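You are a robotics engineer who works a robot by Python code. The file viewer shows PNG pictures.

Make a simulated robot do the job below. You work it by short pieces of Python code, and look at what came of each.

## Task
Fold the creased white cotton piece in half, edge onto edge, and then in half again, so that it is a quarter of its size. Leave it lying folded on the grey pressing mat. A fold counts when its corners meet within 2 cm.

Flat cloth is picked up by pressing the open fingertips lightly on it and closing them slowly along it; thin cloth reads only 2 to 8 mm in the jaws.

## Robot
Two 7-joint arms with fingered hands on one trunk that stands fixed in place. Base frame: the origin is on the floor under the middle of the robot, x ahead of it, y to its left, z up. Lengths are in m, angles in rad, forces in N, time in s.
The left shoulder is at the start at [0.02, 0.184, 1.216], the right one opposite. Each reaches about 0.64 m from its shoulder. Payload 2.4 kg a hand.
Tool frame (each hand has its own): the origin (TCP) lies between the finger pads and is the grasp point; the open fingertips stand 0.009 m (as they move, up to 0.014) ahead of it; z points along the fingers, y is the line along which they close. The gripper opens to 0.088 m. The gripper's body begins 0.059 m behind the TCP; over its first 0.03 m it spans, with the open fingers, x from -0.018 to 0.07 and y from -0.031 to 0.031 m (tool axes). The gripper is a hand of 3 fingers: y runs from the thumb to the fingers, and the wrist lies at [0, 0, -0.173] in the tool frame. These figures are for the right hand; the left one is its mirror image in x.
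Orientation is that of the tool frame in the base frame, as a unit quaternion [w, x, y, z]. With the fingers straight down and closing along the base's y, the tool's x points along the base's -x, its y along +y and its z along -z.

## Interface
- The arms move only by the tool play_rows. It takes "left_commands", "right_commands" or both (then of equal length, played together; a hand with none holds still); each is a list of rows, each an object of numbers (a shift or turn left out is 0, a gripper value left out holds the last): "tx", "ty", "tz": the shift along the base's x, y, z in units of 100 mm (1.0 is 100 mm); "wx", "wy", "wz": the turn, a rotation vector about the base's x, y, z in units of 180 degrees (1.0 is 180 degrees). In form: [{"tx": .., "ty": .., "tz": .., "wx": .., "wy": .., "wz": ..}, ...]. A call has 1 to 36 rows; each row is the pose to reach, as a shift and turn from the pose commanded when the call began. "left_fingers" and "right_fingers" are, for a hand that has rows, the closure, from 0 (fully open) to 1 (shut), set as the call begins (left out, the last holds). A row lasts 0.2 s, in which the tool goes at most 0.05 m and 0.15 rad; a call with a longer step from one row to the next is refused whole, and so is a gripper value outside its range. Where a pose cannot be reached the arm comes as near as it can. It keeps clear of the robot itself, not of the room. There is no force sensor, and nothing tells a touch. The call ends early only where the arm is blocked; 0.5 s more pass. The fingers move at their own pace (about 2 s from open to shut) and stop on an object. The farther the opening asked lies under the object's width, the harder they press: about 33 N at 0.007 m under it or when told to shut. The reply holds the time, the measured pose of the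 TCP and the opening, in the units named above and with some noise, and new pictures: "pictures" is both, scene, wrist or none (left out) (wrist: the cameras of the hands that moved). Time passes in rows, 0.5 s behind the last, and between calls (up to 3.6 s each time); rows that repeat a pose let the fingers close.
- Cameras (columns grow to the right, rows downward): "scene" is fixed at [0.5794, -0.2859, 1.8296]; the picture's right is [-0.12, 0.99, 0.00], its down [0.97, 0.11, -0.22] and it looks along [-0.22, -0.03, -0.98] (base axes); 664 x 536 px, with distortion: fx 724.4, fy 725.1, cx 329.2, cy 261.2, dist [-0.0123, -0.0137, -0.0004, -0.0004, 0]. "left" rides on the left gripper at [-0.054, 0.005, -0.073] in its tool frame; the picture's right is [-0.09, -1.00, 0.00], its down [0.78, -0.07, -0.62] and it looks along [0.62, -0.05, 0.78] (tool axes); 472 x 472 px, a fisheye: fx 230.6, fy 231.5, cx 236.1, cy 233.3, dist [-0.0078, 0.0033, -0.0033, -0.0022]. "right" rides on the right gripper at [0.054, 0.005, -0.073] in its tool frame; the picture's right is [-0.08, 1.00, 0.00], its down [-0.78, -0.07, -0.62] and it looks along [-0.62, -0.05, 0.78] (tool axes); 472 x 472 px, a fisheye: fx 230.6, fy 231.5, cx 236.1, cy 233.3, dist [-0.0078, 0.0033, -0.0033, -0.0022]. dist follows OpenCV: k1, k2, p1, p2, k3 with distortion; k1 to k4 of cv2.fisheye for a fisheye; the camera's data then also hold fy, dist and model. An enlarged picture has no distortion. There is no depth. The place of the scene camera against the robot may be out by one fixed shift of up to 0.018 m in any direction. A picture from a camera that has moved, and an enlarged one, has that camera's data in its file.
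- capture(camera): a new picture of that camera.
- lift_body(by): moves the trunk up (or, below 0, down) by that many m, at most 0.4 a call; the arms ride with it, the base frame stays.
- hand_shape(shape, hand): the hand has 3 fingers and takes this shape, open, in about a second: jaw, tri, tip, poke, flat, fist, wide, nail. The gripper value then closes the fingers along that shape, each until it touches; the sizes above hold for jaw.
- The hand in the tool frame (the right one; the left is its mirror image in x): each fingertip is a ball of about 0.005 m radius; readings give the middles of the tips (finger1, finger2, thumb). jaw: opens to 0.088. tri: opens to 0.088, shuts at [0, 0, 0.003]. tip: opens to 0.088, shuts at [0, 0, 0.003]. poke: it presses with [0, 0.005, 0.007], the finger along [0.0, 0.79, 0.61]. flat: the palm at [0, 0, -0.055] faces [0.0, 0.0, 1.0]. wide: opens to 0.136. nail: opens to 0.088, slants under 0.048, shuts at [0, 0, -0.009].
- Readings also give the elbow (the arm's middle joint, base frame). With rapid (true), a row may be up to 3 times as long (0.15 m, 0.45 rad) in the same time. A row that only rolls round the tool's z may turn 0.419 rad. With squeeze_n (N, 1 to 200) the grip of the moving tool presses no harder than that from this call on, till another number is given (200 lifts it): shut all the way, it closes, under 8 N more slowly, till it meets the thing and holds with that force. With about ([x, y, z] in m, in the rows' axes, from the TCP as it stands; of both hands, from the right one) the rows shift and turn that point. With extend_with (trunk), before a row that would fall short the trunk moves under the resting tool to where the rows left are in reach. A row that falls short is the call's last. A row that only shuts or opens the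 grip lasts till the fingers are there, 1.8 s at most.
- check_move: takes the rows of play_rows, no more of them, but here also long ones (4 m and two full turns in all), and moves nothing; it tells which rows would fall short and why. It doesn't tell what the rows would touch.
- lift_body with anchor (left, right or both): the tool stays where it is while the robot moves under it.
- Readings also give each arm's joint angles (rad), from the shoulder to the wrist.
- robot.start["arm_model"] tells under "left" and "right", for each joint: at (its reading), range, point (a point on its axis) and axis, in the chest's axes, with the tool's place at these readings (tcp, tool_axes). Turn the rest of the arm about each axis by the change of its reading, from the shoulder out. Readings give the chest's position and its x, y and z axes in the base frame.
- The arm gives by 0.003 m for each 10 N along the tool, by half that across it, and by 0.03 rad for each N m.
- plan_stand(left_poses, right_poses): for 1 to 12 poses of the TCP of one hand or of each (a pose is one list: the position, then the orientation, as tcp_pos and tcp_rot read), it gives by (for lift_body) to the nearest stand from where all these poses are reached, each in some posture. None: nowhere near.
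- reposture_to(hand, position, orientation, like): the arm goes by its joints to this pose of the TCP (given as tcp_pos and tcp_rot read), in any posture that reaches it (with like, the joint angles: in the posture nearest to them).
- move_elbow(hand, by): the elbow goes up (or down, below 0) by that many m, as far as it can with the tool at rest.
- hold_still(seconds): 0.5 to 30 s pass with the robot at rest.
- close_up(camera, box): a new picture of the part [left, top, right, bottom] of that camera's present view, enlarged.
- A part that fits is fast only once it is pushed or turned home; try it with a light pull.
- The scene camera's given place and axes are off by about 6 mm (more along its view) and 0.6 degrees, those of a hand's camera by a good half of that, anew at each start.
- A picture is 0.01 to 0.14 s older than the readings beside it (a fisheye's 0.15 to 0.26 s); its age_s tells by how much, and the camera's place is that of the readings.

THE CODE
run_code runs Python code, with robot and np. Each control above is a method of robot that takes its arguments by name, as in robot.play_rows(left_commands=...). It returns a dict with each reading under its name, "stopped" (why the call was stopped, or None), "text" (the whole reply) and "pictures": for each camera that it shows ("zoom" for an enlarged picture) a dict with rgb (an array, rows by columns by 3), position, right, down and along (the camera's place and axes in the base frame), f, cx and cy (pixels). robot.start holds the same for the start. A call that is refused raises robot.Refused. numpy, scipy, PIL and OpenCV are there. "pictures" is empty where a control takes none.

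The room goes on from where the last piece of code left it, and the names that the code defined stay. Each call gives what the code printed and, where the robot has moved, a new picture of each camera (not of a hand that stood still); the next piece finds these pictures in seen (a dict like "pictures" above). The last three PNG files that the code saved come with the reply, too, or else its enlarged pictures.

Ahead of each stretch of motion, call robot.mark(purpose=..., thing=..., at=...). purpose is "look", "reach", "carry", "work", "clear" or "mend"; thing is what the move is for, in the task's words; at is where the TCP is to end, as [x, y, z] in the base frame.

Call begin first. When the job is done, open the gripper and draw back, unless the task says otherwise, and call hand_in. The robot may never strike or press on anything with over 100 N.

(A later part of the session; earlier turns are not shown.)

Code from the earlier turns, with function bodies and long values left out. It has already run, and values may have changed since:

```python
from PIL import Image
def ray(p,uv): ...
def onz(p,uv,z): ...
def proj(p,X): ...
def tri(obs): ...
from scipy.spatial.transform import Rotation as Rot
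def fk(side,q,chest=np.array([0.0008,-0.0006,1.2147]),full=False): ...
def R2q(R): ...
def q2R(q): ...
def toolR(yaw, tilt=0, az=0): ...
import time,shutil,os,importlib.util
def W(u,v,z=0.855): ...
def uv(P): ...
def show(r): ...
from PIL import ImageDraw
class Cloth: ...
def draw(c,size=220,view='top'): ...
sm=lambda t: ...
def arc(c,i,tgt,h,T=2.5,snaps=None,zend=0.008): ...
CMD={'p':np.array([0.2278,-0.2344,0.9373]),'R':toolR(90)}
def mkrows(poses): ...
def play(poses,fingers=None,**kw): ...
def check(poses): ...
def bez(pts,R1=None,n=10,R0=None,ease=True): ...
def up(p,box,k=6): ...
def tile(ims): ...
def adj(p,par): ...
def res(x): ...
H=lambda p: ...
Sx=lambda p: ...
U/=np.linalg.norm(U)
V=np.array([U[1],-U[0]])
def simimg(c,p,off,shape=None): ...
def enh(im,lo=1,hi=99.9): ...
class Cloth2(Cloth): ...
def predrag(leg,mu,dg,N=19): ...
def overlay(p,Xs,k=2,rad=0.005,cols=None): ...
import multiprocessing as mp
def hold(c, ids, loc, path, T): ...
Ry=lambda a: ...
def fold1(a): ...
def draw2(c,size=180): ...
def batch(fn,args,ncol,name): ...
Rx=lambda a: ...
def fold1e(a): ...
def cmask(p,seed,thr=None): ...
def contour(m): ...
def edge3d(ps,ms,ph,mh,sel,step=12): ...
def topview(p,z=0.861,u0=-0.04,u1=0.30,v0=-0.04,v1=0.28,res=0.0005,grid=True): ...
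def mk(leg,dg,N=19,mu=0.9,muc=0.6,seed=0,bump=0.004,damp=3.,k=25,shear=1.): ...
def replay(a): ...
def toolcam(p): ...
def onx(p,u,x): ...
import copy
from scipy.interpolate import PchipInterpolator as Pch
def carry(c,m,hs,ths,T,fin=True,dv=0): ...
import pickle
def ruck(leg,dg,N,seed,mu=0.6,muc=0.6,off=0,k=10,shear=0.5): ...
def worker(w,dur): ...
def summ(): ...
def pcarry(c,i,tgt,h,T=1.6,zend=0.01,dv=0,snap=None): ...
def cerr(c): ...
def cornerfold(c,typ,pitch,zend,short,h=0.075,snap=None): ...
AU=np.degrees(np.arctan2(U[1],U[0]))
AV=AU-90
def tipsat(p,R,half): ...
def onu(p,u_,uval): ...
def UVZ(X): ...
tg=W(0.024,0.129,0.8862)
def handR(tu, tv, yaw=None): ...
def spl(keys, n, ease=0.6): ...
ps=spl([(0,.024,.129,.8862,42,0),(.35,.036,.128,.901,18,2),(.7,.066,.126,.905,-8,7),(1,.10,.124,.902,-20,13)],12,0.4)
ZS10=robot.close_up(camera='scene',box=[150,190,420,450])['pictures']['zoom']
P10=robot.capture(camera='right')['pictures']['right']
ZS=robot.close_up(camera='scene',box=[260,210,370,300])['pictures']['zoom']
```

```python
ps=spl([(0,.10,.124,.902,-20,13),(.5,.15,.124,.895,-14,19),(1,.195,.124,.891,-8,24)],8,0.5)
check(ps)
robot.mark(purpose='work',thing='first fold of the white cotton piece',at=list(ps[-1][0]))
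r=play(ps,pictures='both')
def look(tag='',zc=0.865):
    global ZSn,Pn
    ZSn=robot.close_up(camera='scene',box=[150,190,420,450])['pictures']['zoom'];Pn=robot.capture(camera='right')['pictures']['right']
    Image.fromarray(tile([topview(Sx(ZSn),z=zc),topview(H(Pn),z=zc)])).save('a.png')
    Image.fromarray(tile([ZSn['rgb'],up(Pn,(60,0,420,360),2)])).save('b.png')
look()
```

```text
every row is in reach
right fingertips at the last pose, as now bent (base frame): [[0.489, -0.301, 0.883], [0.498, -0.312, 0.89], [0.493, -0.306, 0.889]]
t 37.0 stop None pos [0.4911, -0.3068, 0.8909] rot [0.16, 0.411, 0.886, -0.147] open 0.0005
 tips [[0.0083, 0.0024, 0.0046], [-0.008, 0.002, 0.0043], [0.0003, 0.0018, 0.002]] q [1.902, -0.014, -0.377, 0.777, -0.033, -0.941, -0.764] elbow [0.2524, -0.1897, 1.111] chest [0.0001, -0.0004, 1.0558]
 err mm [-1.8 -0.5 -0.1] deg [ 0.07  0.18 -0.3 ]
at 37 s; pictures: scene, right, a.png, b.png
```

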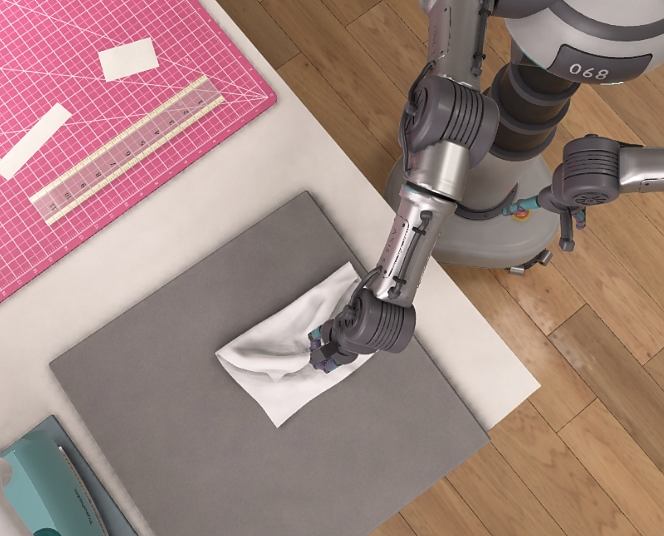

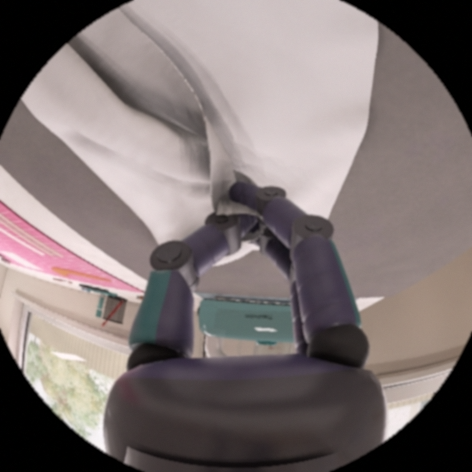

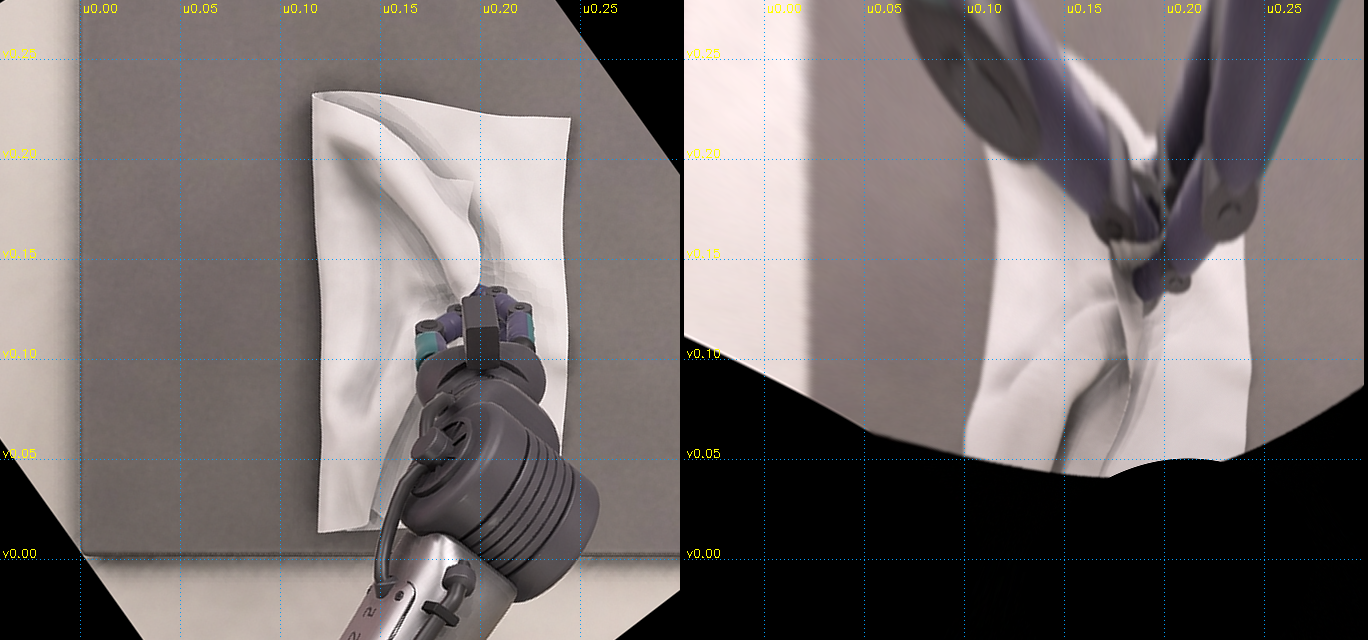

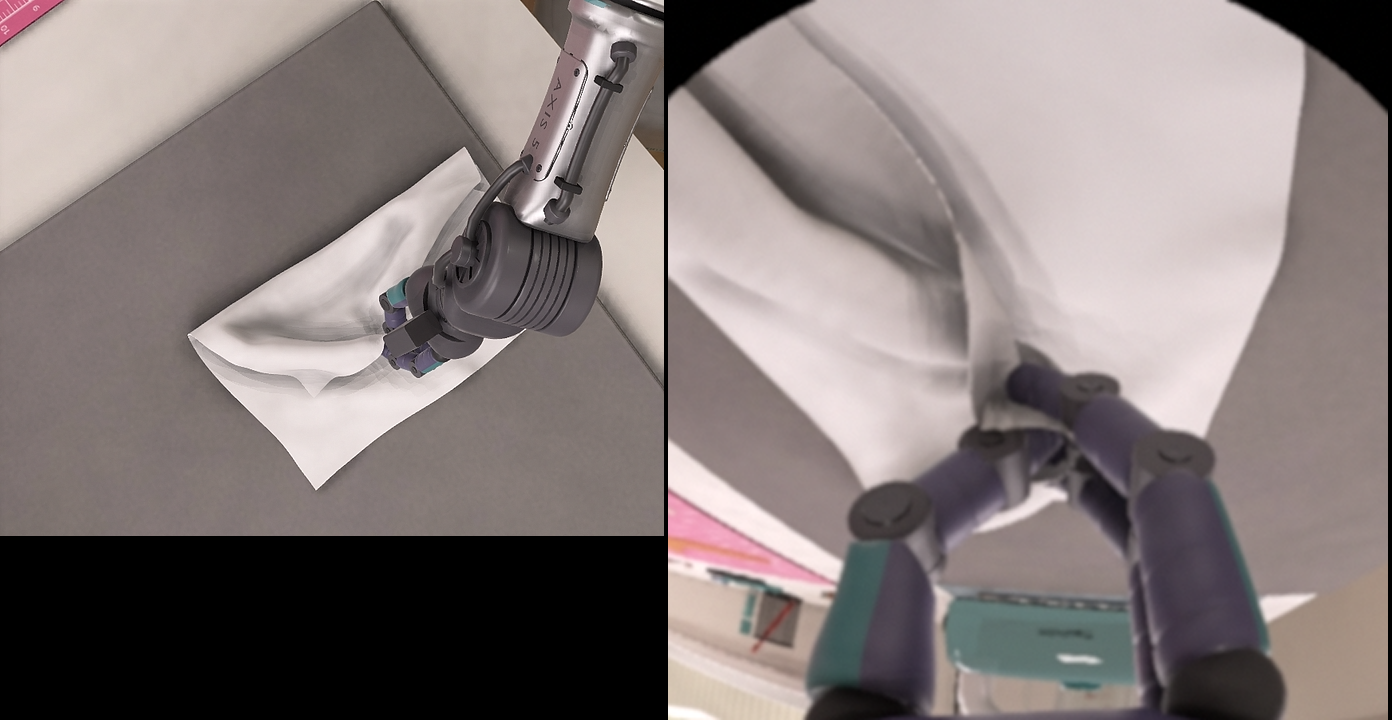

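```python
ps=spl([(0,.195,.124,.891,-8,24),(1,.213,.124,.881,-7,27)],3,0.5)
check(ps)
robot.mark(purpose='work',thing='first fold of the white cotton piece',at=list(ps[-1][0]))
r=play(ps,pictures='both');look()
```

```text
every row is in reach
right fingertips at the last pose, as now bent (base frame): [[0.502, -0.29, 0.872], [0.512, -0.3, 0.881], [0.506, -0.294, 0.879]]
t 38.1 stop None pos [0.5054, -0.2939, 0.8796] rot [0.187, 0.408, 0.881, -0.148] open 0.0005
 tips [[0.0083, 0.0024, 0.0046], [-0.008, 0.002, 0.0043], [0.0003, 0.0018, 0.002]] q [1.836, -0.045, -0.394, 0.707, -0.04, -0.913, -0.7] elbow [0.2569, -0.1868, 1.0941] chest [-0.0, -0.0003, 1.0558]
 err mm [-0.9  0.3 -1.4] deg [ 0.19  0.13 -0.23]
at 38 s; pictures: scene, right, a.png, b.png
```

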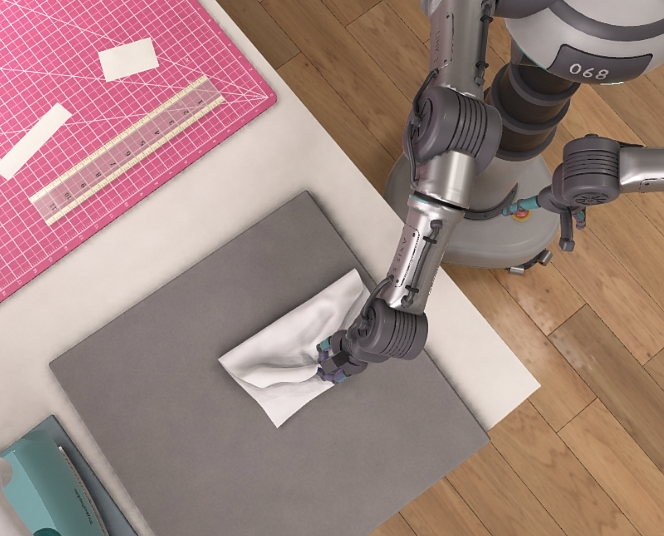

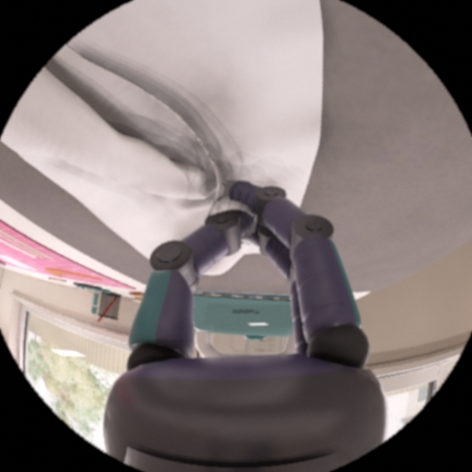

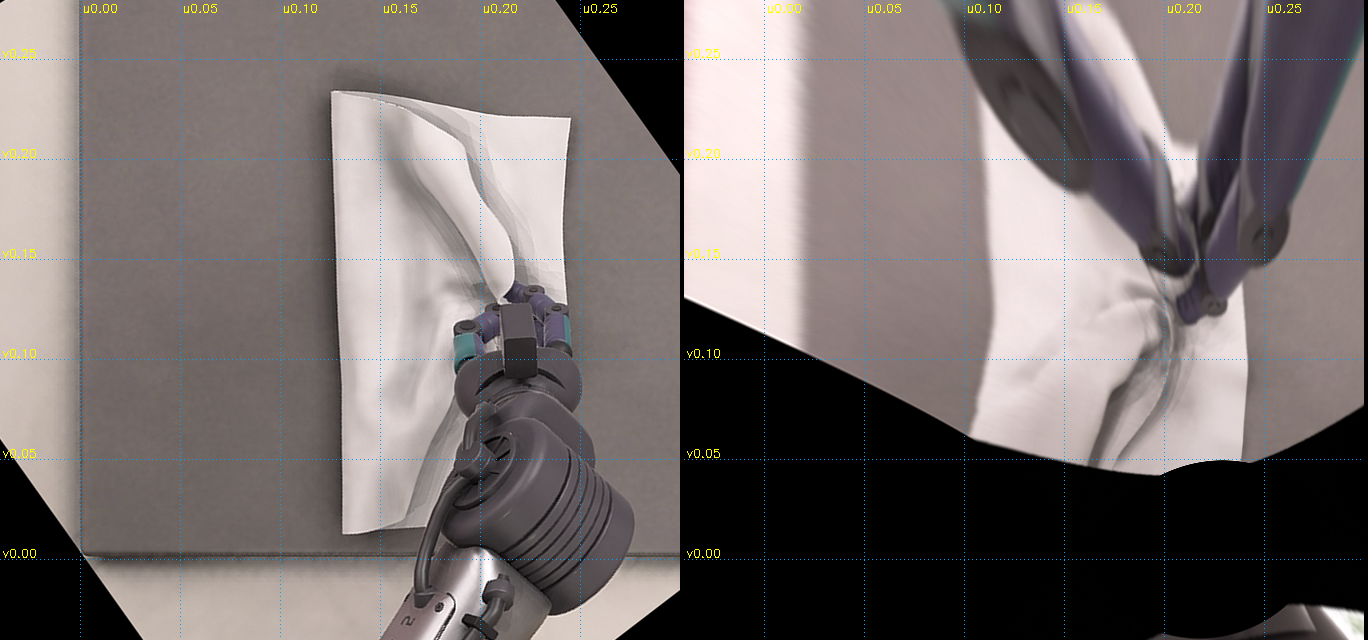

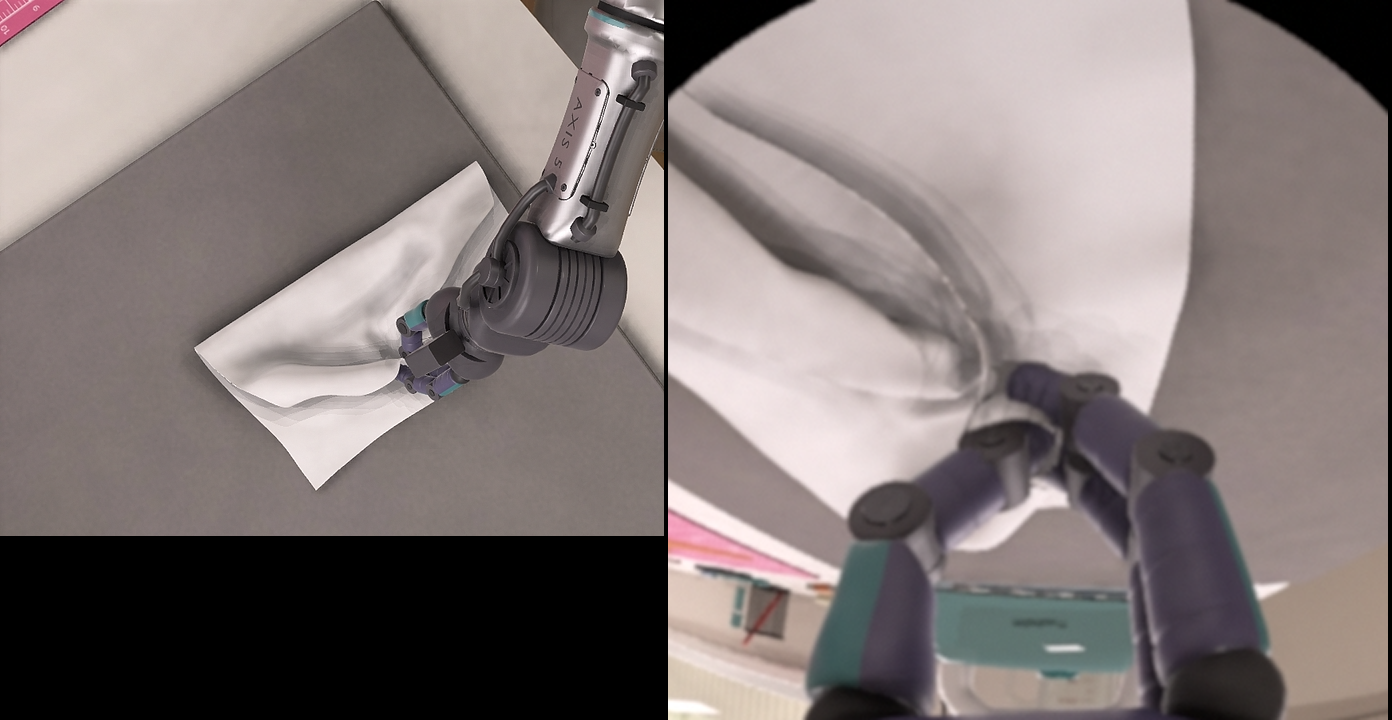

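```python
ZS11=ZSn;P11=Pn
a=robot.close_up(camera='scene',box=[210,325,345,430])['pictures']['zoom'];b=robot.close_up(camera='scene',box=[290,255,400,350])['pictures']['zoom']
Image.fromarray(tile([a['rgb'],b['rgb']])).save('a.png');Image.fromarray(tile([enh(a['rgb'],0.1),enh(b['rgb'],0.1)])).save('b.png')
c=robot.close_up(camera='right',box=[170,150,310,290])['pictures']['zoom']
Image.fromarray(tile([up(P11,(0,20,260,260),3),c['rgb']])).save('c.png')
```

```text
at 38 s; pictures: a.png, b.png, c.png
```

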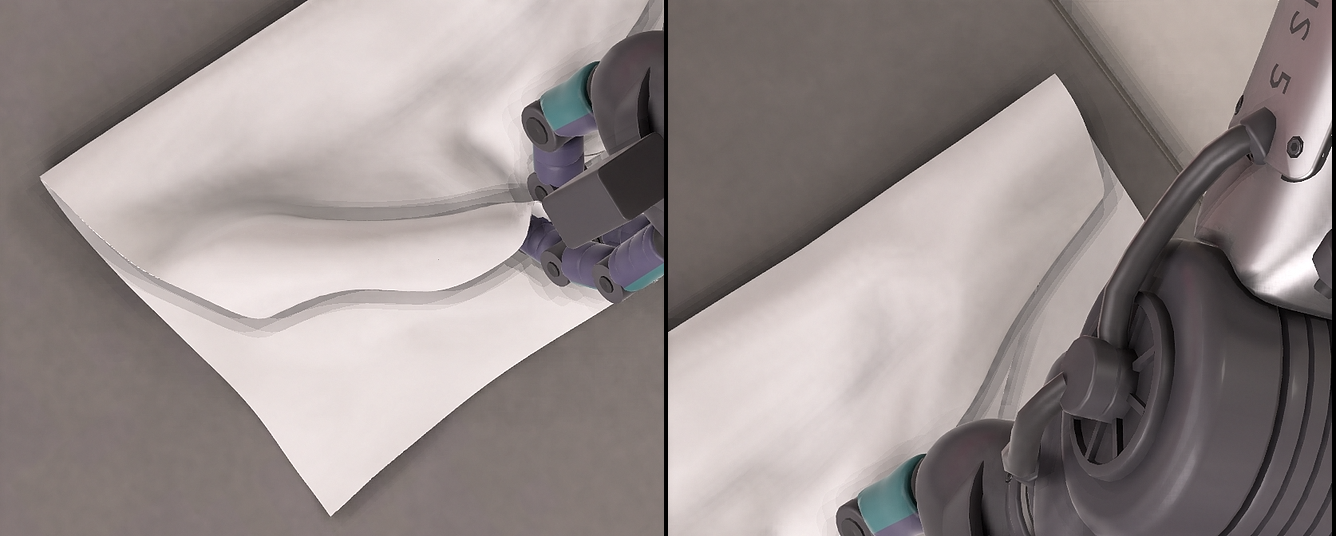

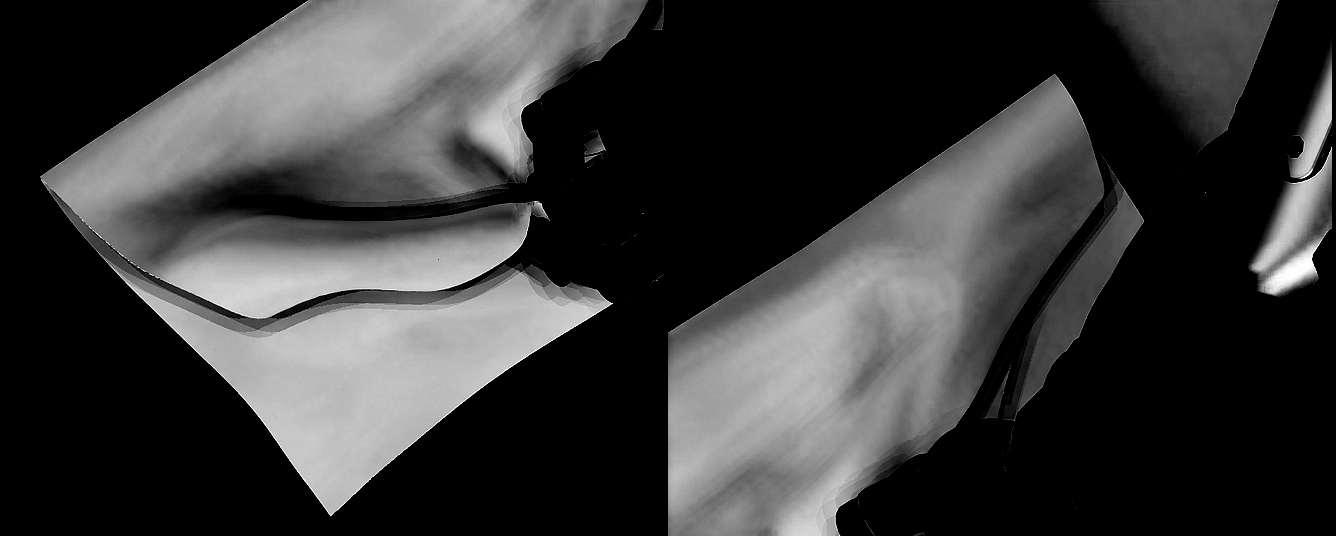

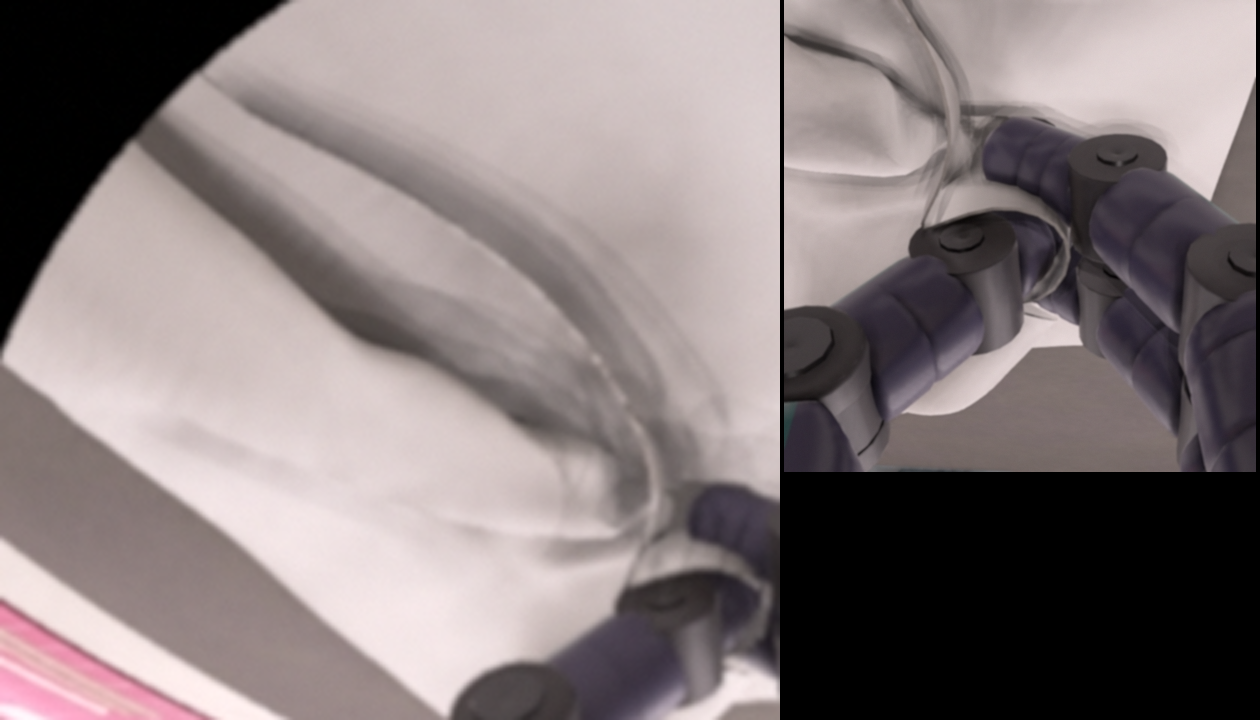

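```python
LX,LY=0.232,0.218
def mk2(leg,dg,N,mu,muc,k,shear,seed,bump=0.003):
    c=Cloth2(N=N,leg=leg,diag=dg,mu=mu,muc=muc,damp=4.,k=k,L=LX,Wd=LY);rg=np.random.default_rng(seed)
    isd=c.l0>1.2*c.h;c.k=np.where(isd,k*shear,k);c.kc=max(k*0.25,2.)
    zz=sum(np.cos(c.g@(rg.normal(size=2)*45)+rg.uniform(0,6.3)) for _ in range(8))/2*bump
    c.x[:,2]=zz-zz.min();c.l0=np.linalg.norm(c.D@c.x,axis=1);c.x[:,:2]+=[0.011,0.012];c.run(0.3);return c
MW=np.array([[U[0],U[1],0],[V[0],V[1],0],[0,0,1.]])   # world -> (u,v,z)
def grip(c,ids,loc,keys,T,ease=0.5):
    K=np.array(keys,float);f=Pch(K[:,0],K[:,1:]);PQ=[]
    for t in np.linspace(0,1,61):
        a=f((1-ease)*t+ease*sm(t));R=MW@handR(a[3],a[4],a[5] if len(a)>5 else None);PQ.append(a[:3]-[0,0,0.861]+loc@R.T)
    PQ=np.array(PQ);d0=c.x[ids]-PQ[0]
    def g(t):
        k=min(int(t*60),59);a=t*60-k;return PQ[k]*(1-a)+PQ[k+1]*a+d0*max(0,1-t*T/0.3)
    c.run(T,ids,g)
def draw3(c,size=200):
    im=Image.new('RGB',(size,size),(120,115,115));d=ImageDraw.Draw(im);x=c.x;p=(x[:,:2]+0.03)/0.30*size;p[:,1]=size-p[:,1]
    n=np.cross(x[c.T[:,1]]-x[c.T[:,0]],x[c.T[:,2]]-x[c.T[:,0]]);n/=np.linalg.norm(n,axis=1,keepdims=True)
    for t in np.argsort(x[c.T,2].mean(1)):
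        b=int(np.clip(130+110*abs(n[t]@[.3,.3,.9]),0,255));d.polygon([tuple(q) for q in p[c.T[t]]],fill=(b,b,b) if n[t,2]>0 else (b,int(b*.8),int(b*.5)))
    N=c.N
    for i,col in zip((0,N*(N-1),N*N-1,N-1),('red','green','blue','magenta')): d.ellipse([p[i,0]-3,p[i,1]-3,p[i,0]+3,p[i,1]+3],fill=col)
    return np.array(im)
def realrun(par):
    c=mk2(*par);N=c.N;ix=lambda i,j:i*N+j;m=int(round(0.118/LY*(N-1)));h=c.h
    w=np.exp(-((c.g[:,1]-c.g[m,1])/0.02)**2)*np.clip((0.08-c.g[:,0])/0.07,0,1);c.x[:,2]+=0.004*w
    ids=[0,N-1,ix(0,m)];p0=c.x[ids].copy();p1=np.array([[.012,.026,0],[.014,.216,0],[.008,.129,.022]])
    c.run(0.6,ids,lambda t:p0+(p1-p0)*sm(t))
    ids=[ix(1,m),ix(0,m),ix(1,m-1),ix(1,m+1)];s_=h*0.8;loc=np.array([[0,0.003,.003],[0,0.003,.003-h],[s_,0.003-h*.55,.003],[-s_,0.003-h*.55,.003]])
    grip(c,ids,loc,[(0,.024,.129,.8862,42,0),(1,.024,.129,.8862,42,0)],0.4);ims=[];out=[]
    for keys,T in(([(0,.024,.129,.8862,42,0),(.35,.036,.128,.901,18,2),(.7,.066,.126,.905,-8,7),(1,.10,.124,.902,-20,13)],1.8),([(0,.10,.124,.902,-20,13),(.5,.15,.124,.895,-14,19),(1,.195,.124,.891,-8,24)],1.4),([(0,.195,.124,.891,-8,24),(1,.213,.124,.881,-7,27)],0.6)):
        grip(c,ids,loc,keys,T);ims.append(draw3(c,130));out+=c.x[[0,N-1],:2].ravel().tolist()
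    return c,ids,loc,np.hstack(ims),out
def worker2(w,dur):
    rg=np.random.default_rng(200+w);t0=time.time();i=0
    while time.time()-t0<dur:
        par=(float(np.exp(rg.uniform(np.log(.005),np.log(.014)))),int(rg.integers(3)),int(rg.choice([15,17,19,21])),float(rg.uniform(.5,1.1)),float(rg.uniform(.5,1.3)),float(rg.choice([8,20])),float(rg.choice([.03,.2,1])),int(rg.integers(1000)))
        try:
            c,ids,loc,im,out=realrun(par);pickle.dump((par,c.x,im,out),open(f'fit_{w}_{i}.pk','wb'));i+=1
        except Exception as e: print(e)
    os._exit(0)
c,ids,loc,im,out=realrun((0.008,2,19,.8,1.,10,.5,0));Image.fromarray(im).save('a.png');print(np.round(out,3))
PR=[mp.get_context('fork').Process(target=worker2,args=(w,560),daemon=True) for w in(0,1)]
for p in PR:p.start()
time.sleep(270)
```

```text
[0.101 0.017 0.065 0.178 0.164 0.017 0.167 0.173 0.178 0.018 0.174 0.165]
at 38 s; pictures: a.png
```

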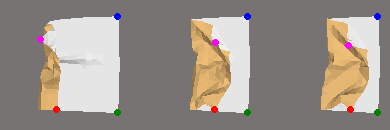

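```python
time.sleep(295)
import glob
FT=[pickle.load(open(f,'rb')) for f in glob.glob('fit_*.pk')]
def score(F):
    o=np.array(F[3]).reshape(3,2,2);N=F[0][2];x=F[1]
    e=np.linalg.norm(o[0,1]-[.12,.186])+np.linalg.norm(o[1,1]-[.196,.19])+abs(o[0,0,0]-.10)+0.5*np.linalg.norm(o[2,1]-[.195,.18])+0.5*np.linalg.norm(o[2,0]-[.16,.07])
    return e+np.linalg.norm(x[N*(N-1),:2]-[.243,.012])+np.linalg.norm(x[-1,:2]-[.243,.23])
FT.sort(key=score);print(len(FT))
for F in FT[:15]:print(np.round(F[0],4).tolist(),round(score(F),3),np.round(F[3],3).tolist())
Image.fromarray(np.vstack([tile([F[2] for F in FT[i:i+3]]) for i in range(0,15,3)])).save('a.png')
```

```text
249
[0.0121, 2.0, 17.0, 0.7971, 1.1161, 20.0, 0.03, 665.0] 0.079 [0.098, 0.015, 0.137, 0.186, 0.185, 0.008, 0.187, 0.197, 0.198, 0.006, 0.208, 0.195]
[0.0092, 2.0, 17.0, 0.7688, 1.2255, 8.0, 0.03, 403.0] 0.084 [0.068, 0.019, 0.131, 0.185, 0.133, 0.033, 0.186, 0.193, 0.151, 0.03, 0.192, 0.195]
[0.0103, 2.0, 15.0, 0.7777, 0.9412, 20.0, 0.03, 8.0] 0.089 [0.076, 0.012, 0.131, 0.186, 0.183, 0.004, 0.194, 0.189, 0.201, 0.001, 0.208, 0.19]
[0.0089, 2.0, 15.0, 0.5016, 1.1267, 8.0, 0.03, 234.0] 0.099 [0.059, 0.028, 0.113, 0.176, 0.121, 0.057, 0.176, 0.179, 0.136, 0.05, 0.186, 0.179]
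[0.0086, 2.0, 17.0, 0.8654, 0.521, 8.0, 0.03, 231.0] 0.103 [0.069, 0.018, 0.108, 0.185, 0.175, 0.008, 0.181, 0.184, 0.189, 0.006, 0.19, 0.189]
[0.011, 0.0, 21.0, 0.8611, 1.0252, 8.0, 0.03, 153.0] 0.103 [0.081, 0.017, 0.116, 0.197, 0.173, 0.013, 0.166, 0.19, 0.191, 0.01, 0.187, 0.19]
[0.0087, 2.0, 19.0, 0.6878, 0.7193, 8.0, 0.03, 290.0] 0.104 [0.055, 0.042, 0.124, 0.196, 0.153, 0.04, 0.177, 0.199, 0.17, 0.039, 0.191, 0.201]
[0.0078, 1.0, 21.0, 0.9289, 1.1809, 20.0, 0.03, 720.0] 0.107 [0.077, 0.026, 0.138, 0.197, 0.149, 0.047, 0.211, 0.211, 0.163, 0.046, 0.222, 0.216]
[0.0133, 2.0, 17.0, 0.5257, 0.8262, 20.0, 0.03, 777.0] 0.109 [0.097, 0.015, 0.136, 0.183, 0.185, 0.008, 0.216, 0.204, 0.203, 0.006, 0.235, 0.207]
[0.0123, 2.0, 21.0, 0.9968, 0.9573, 8.0, 0.03, 745.0] 0.111 [0.081, 0.017, 0.123, 0.203, 0.175, 0.013, 0.197, 0.21, 0.192, 0.01, 0.215, 0.215]
[0.0122, 2.0, 15.0, 0.8571, 0.8703, 8.0, 0.03, 822.0] 0.112 [0.077, 0.016, 0.091, 0.18, 0.173, 0.011, 0.179, 0.19, 0.188, 0.007, 0.192, 0.191]
[0.0061, 1.0, 17.0, 0.6625, 1.1057, 20.0, 0.03, 655.0] 0.112 [0.07, 0.041, 0.144, 0.178, 0.126, 0.073, 0.215, 0.203, 0.139, 0.073, 0.231, 0.206]
[0.0056, 1.0, 19.0, 0.5523, 1.1328, 20.0, 0.03, 835.0] 0.114 [0.06, 0.031, 0.112, 0.203, 0.127, 0.043, 0.189, 0.206, 0.14, 0.041, 0.205, 0.21]
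[0.0113, 1.0, 15.0, 0.7662, 1.1689, 8.0, 0.03, 940.0] 0.118 [0.047, 0.05, 0.11, 0.202, 0.129, 0.077, 0.21, 0.204, 0.15, 0.074, 0.221, 0.209]
[0.0084, 1.0, 19.0, 0.9024, 0.5153, 8.0, 0.03, 112.0] 0.119 [0.047, 0.051, 0.121, 0.2, 0.135, 0.06, 0.209, 0.209, 0.15, 0.06, 0.219, 0.213]
at 38 s; pictures: a.png
```

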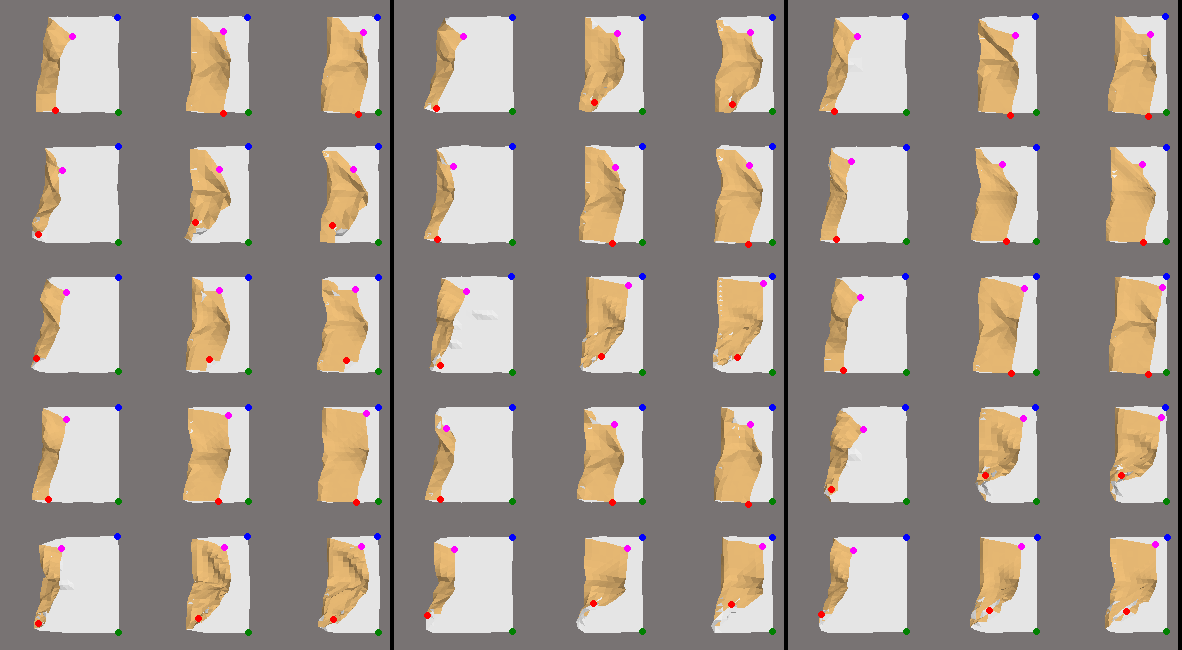

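```python
for p in PR:p.terminate()
BEST=[realrun(FT[i][0])[:3] for i in(1,3,4,6,5,7)]
def optE(c,ids,loc):
    c=copy.deepcopy(c);N=c.N;ims=[draw3(c,150)]
    grip(c,ids,loc,[(0,.213,.124,.881,-7,27),(.5,.19,.124,.905,-10,22),(1,.17,.124,.89,-12,20)],1.2);c.run(0.4);ims.append(draw3(c,150))
    pcarry(c,0,c.x[N*(N-1),:2].copy(),0.02,T=1.0);ims.append(draw3(c,150));pcarry(c,N-1,c.x[-1,:2].copy(),0.02,T=1.0);ims.append(draw3(c,150))
    return ims,cerr(c)
def optD(c,ids,loc):
    c=copy.deepcopy(c);N=c.N
    grip(c,ids,loc,[(0,.213,.124,.881,-7,27),(.35,.13,.124,.905,-10,15),(.7,.05,.124,.90,25,3),(1,.0,.122,.88,45,0)],2.2);c.run(0.4);ims=[draw3(c,150)]
    pcarry(c,N-1,c.x[0,:2].copy(),0.075,T=1.6);ims.append(draw3(c,150));pcarry(c,N*N-1,c.x[N*(N-1),:2].copy(),0.05,T=1.5);ims.append(draw3(c,150))
    return ims,[int(1000*np.linalg.norm(c.x[a,:2]-c.x[b,:2])) for a,b in((0,N-1),(N*(N-1),N*N-1))]
t0=time.time();rows=[]
for b in BEST:
    i1,e1=optE(*b);i2,e2=optD(*b);print(e1,e2);rows.append(tile(i1+i2))
Image.fromarray(np.vstack(rows)).save('a.png');print(time.time()-t0)
```

```text
[30, 9] [1, 18]
[33, 23] [12, 31]
[28, 10] [5, 19]
[22, 14] [6, 18]
[23, 9] [21, 27]
[9, 4] [23, 14]
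47.97149205207825
at 38 s; pictures: a.png
```

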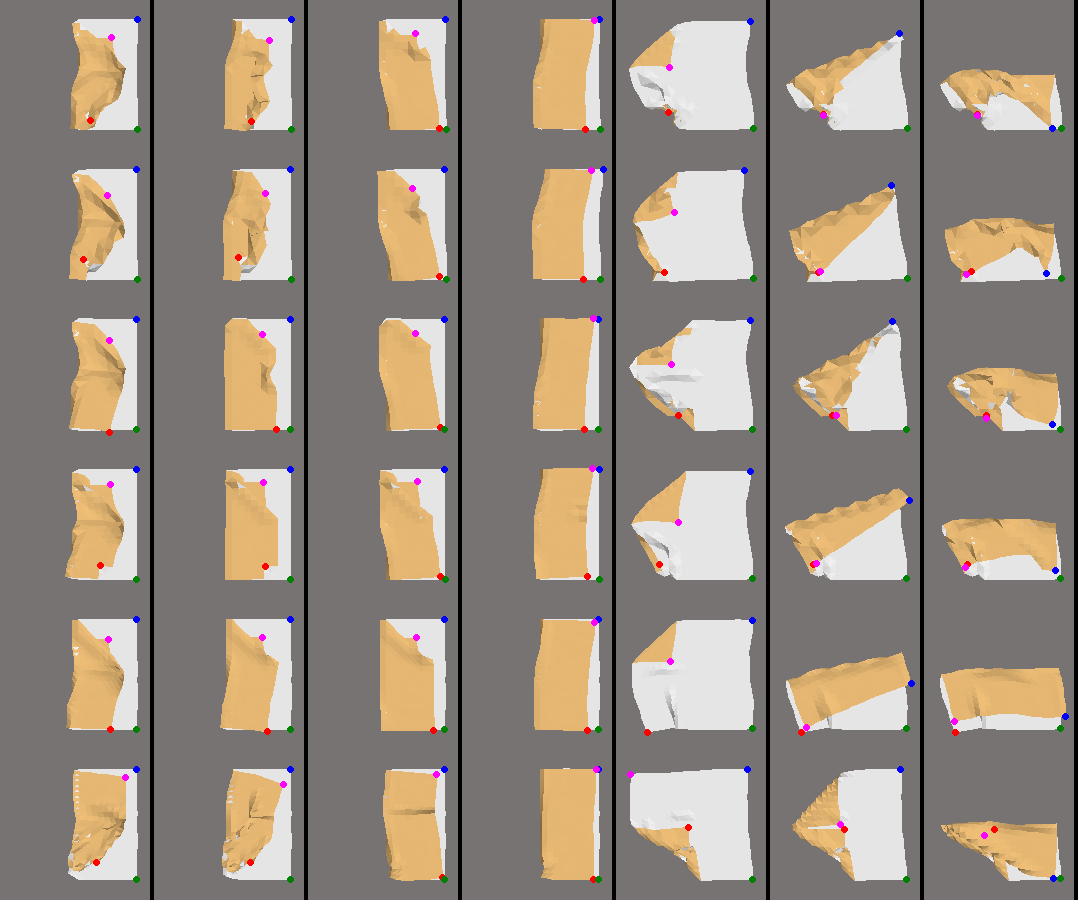

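```python
ps=spl([(0,.213,.124,.881,-7,27),(.5,.199,.124,.900,2,17),(1,.178,.124,.912,12,7)],6,0.5)
check(ps)
robot.mark(purpose='mend',thing='uncover the corners of the white cotton piece',at=list(ps[-1][0]))
r=play(ps,pictures='both');look()
```

```text
every row is in reach
right fingertips at the last pose, as now bent (base frame): [[0.476, -0.31, 0.906], [0.486, -0.322, 0.909], [0.48, -0.316, 0.91]]
t 39.8 stop None pos [0.4785, -0.3168, 0.9109] rot [0.1, 0.397, 0.91, 0.07] open 0.0005
 tips [[0.0077, 0.0013, 0.0047], [-0.008, 0.002, 0.0043], [0.0003, 0.0018, 0.002]] q [2.053, 0.305, -0.117, 0.841, 0.105, -0.977, -1.126] elbow [0.2337, -0.2589, 1.1354] chest [0.0001, -0.0003, 1.0558]
 err mm [-1.9  0.9 -1.1] deg [-0.17 -0.19 -0.11]
at 40 s; pictures: scene, right, a.png, b.png
```

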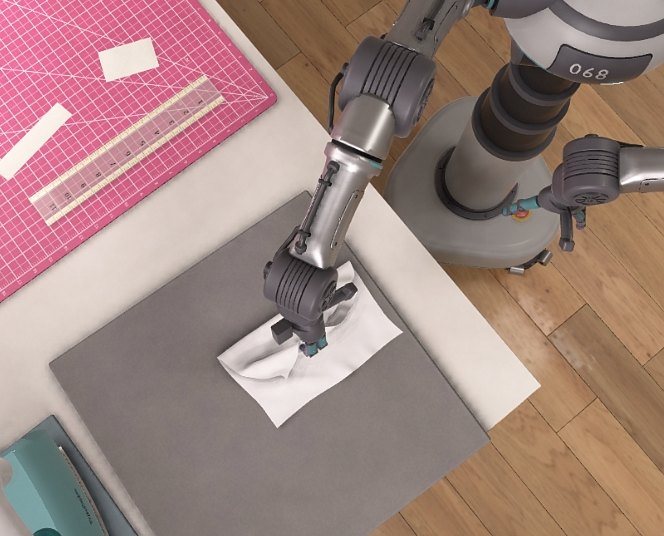

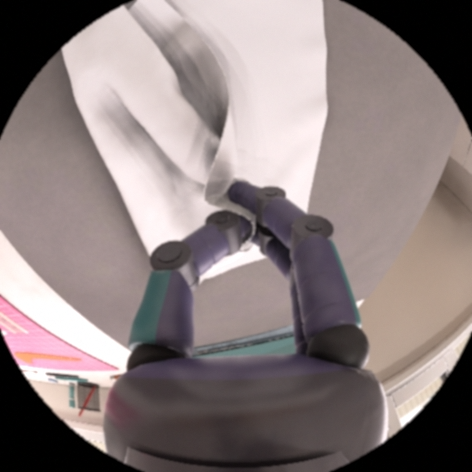

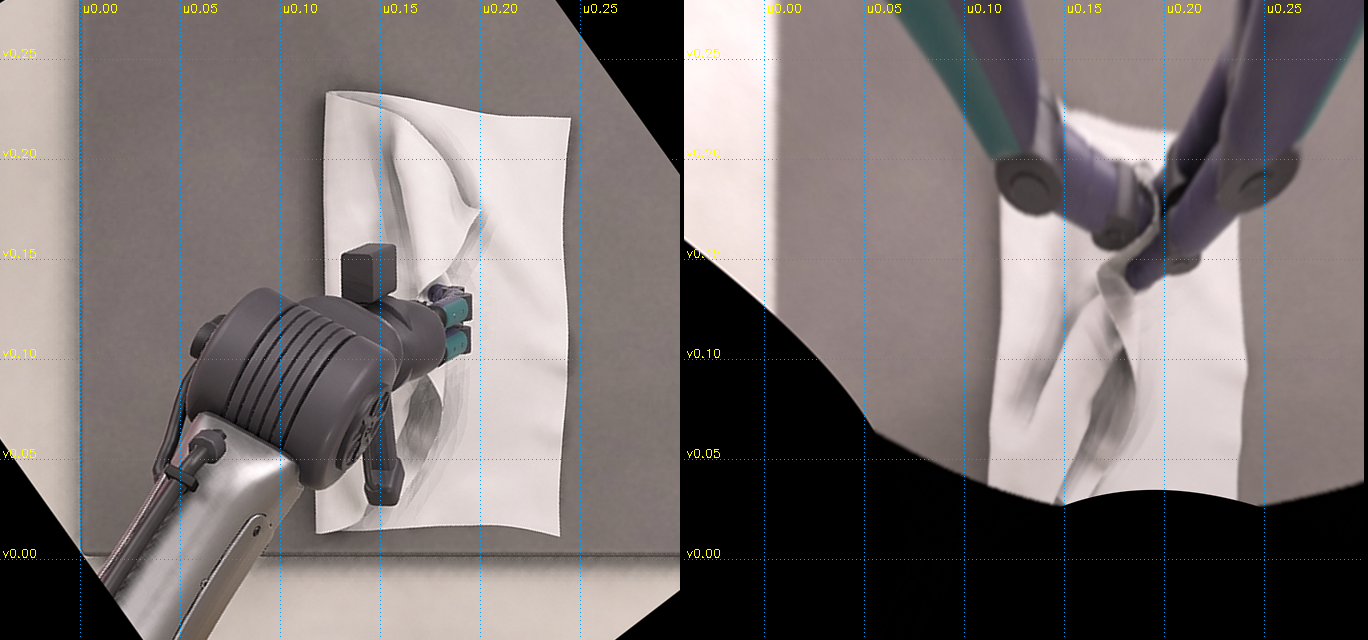

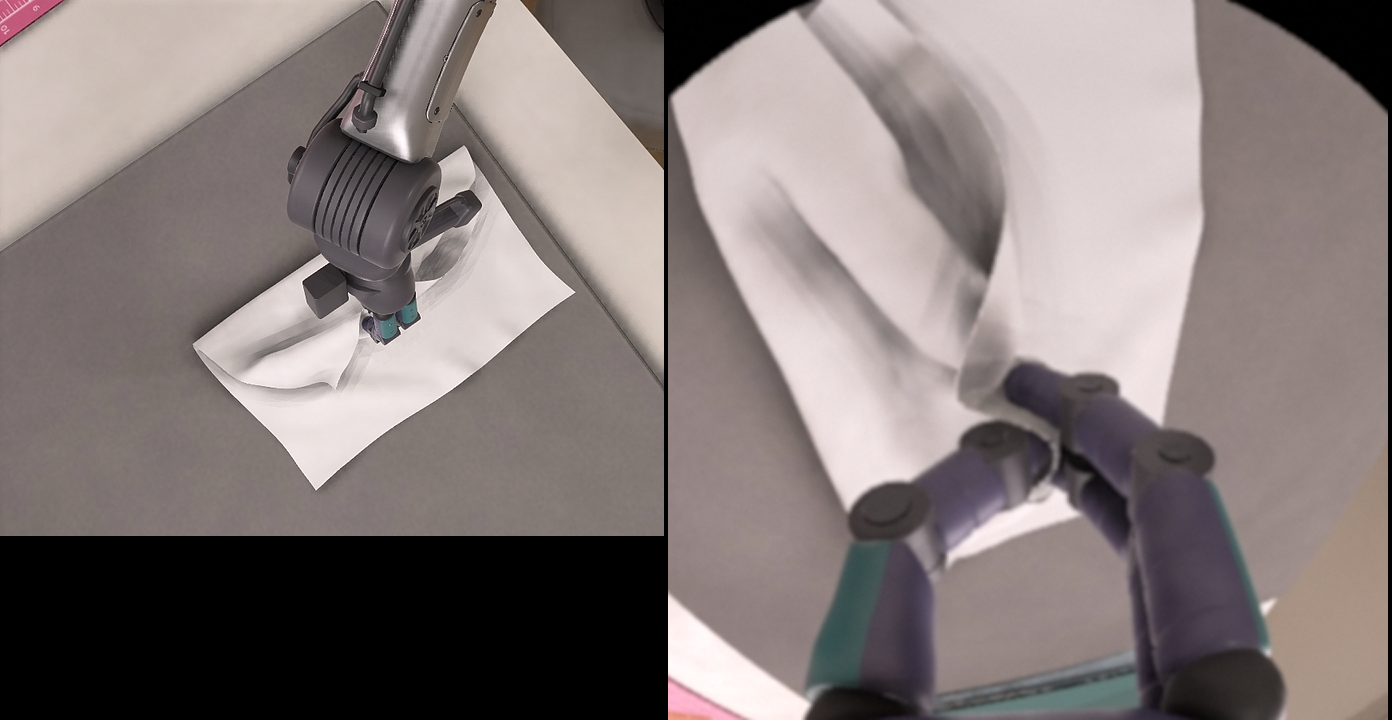

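```python
ZS12=ZSn;P12=Pn
b=robot.close_up(camera='scene',box=[300,250,400,335])['pictures']['zoom'];ZS12b=b
Image.fromarray(tile([b['rgb'],enh(b['rgb'],0.1)])).save('a.png')
c=robot.close_up(camera='right',box=[70,0,260,150])['pictures']['zoom']
Image.fromarray(tile([up(P12,(60,0,270,200),4),c['rgb']])).save('b.png')
Image.fromarray(topview(Sx(b),z=0.868,u0=0.1,u1=0.22,v0=0,v1=0.12,res=0.00015)).save('c.png')
```

```text
at 40 s; pictures: a.png, b.png, c.png
```

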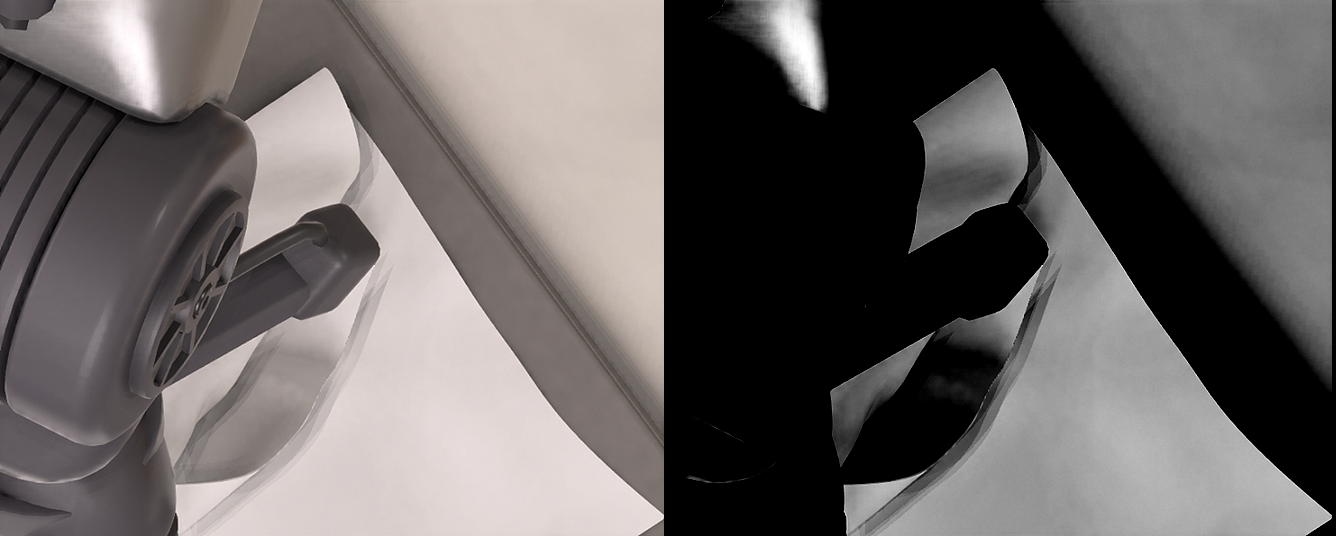

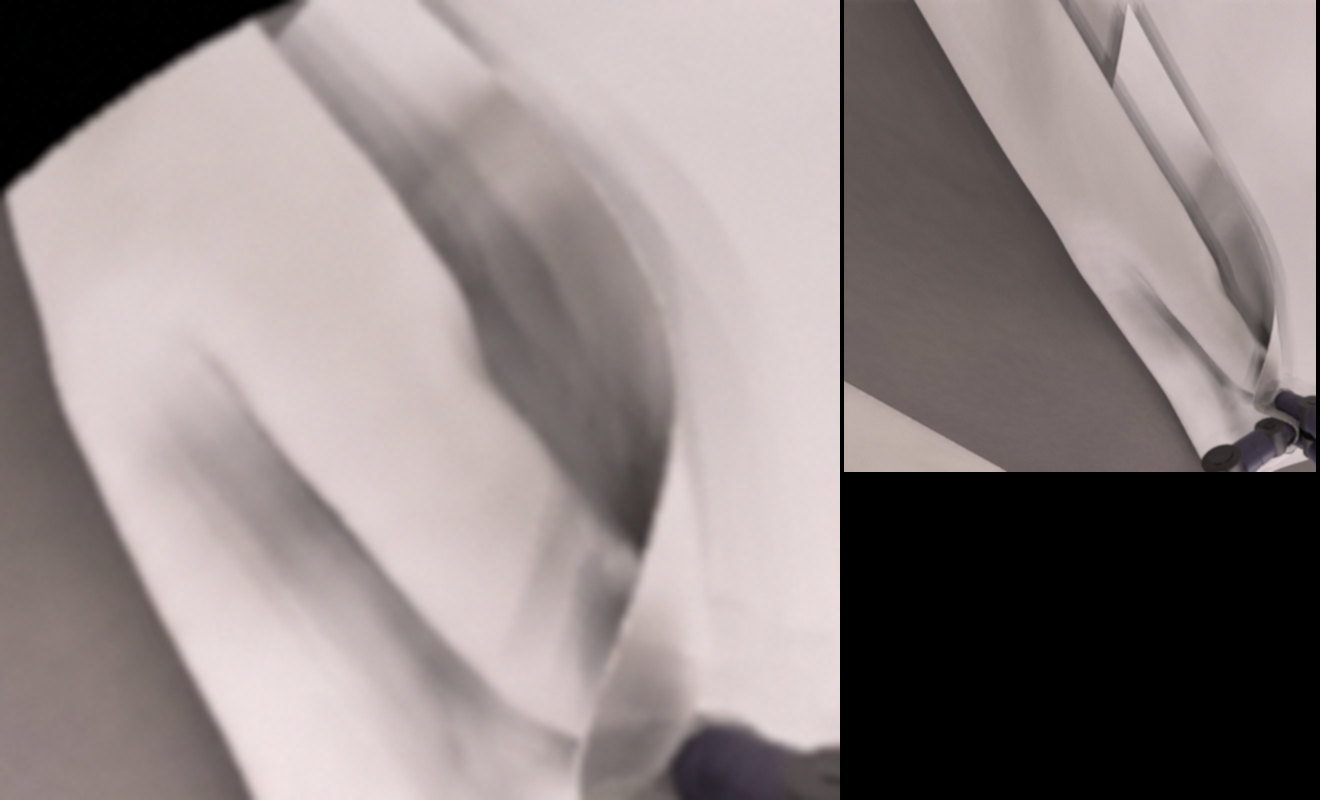

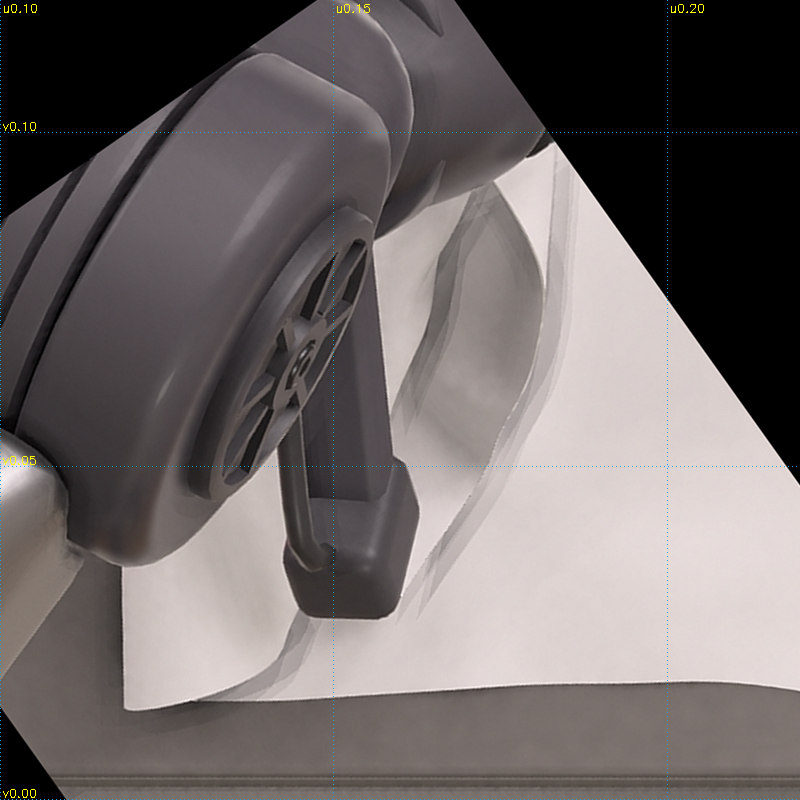

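```python
ps=spl([(0,.178,.124,.912,12,7),(1,.170,.124,.890,3,9)],4,0.5)
robot.mark(purpose='carry',thing='edge of the white cotton piece',at=list(ps[-1][0]))
r=play(ps,pictures='none')
ps=[ps[-1]]*2+spl([(0,.170,.124,.890,3,9),(.5,.176,.118,.908,3,12),(1,.176,.10,.93,3,18)],5,0.5)
robot.mark(purpose='clear',thing='white cotton piece',at=list(ps[-1][0]))
r=play(ps,fingers=0.66,squeeze_n=200,pictures='both');look()
```

```text
t 41.0 stop None pos [0.4729, -0.3239, 0.8888] rot [0.082, 0.401, 0.912, -0.009] open 0.0005
 tips [[0.0077, 0.0013, 0.0047], [-0.008, 0.002, 0.0043], [0.0003, 0.0018, 0.002]] q [1.957, 0.232, -0.185, 0.763, 0.052, -1.023, -1.042] elbow [0.2448, -0.2441, 1.1194] chest [0.0001, -0.0004, 1.0558]
 err mm [-1.5 -0.8 -1.2] deg [-0.11  0.08  0.08]
t 43.5 stop None pos [0.4622, -0.3017, 0.9294] rot [0.154, 0.396, 0.904, -0.04] open 0.0303
 tips [[0.0077, 0.0205, 0.0034], [-0.0082, 0.0202, 0.0027], [-0.0002, -0.0203, 0.0035]] q [2.229, 0.051, -0.298, 1.21, 0.091, -0.745, -0.998] elbow [0.2258, -0.2029, 1.1806] chest [-0.0, -0.0003, 1.0561]
 err mm [-0.6 -0.5 -0.6] deg [-0.06 -0.05  0.01]
at 44 s; pictures: scene, right, a.png, b.png
```

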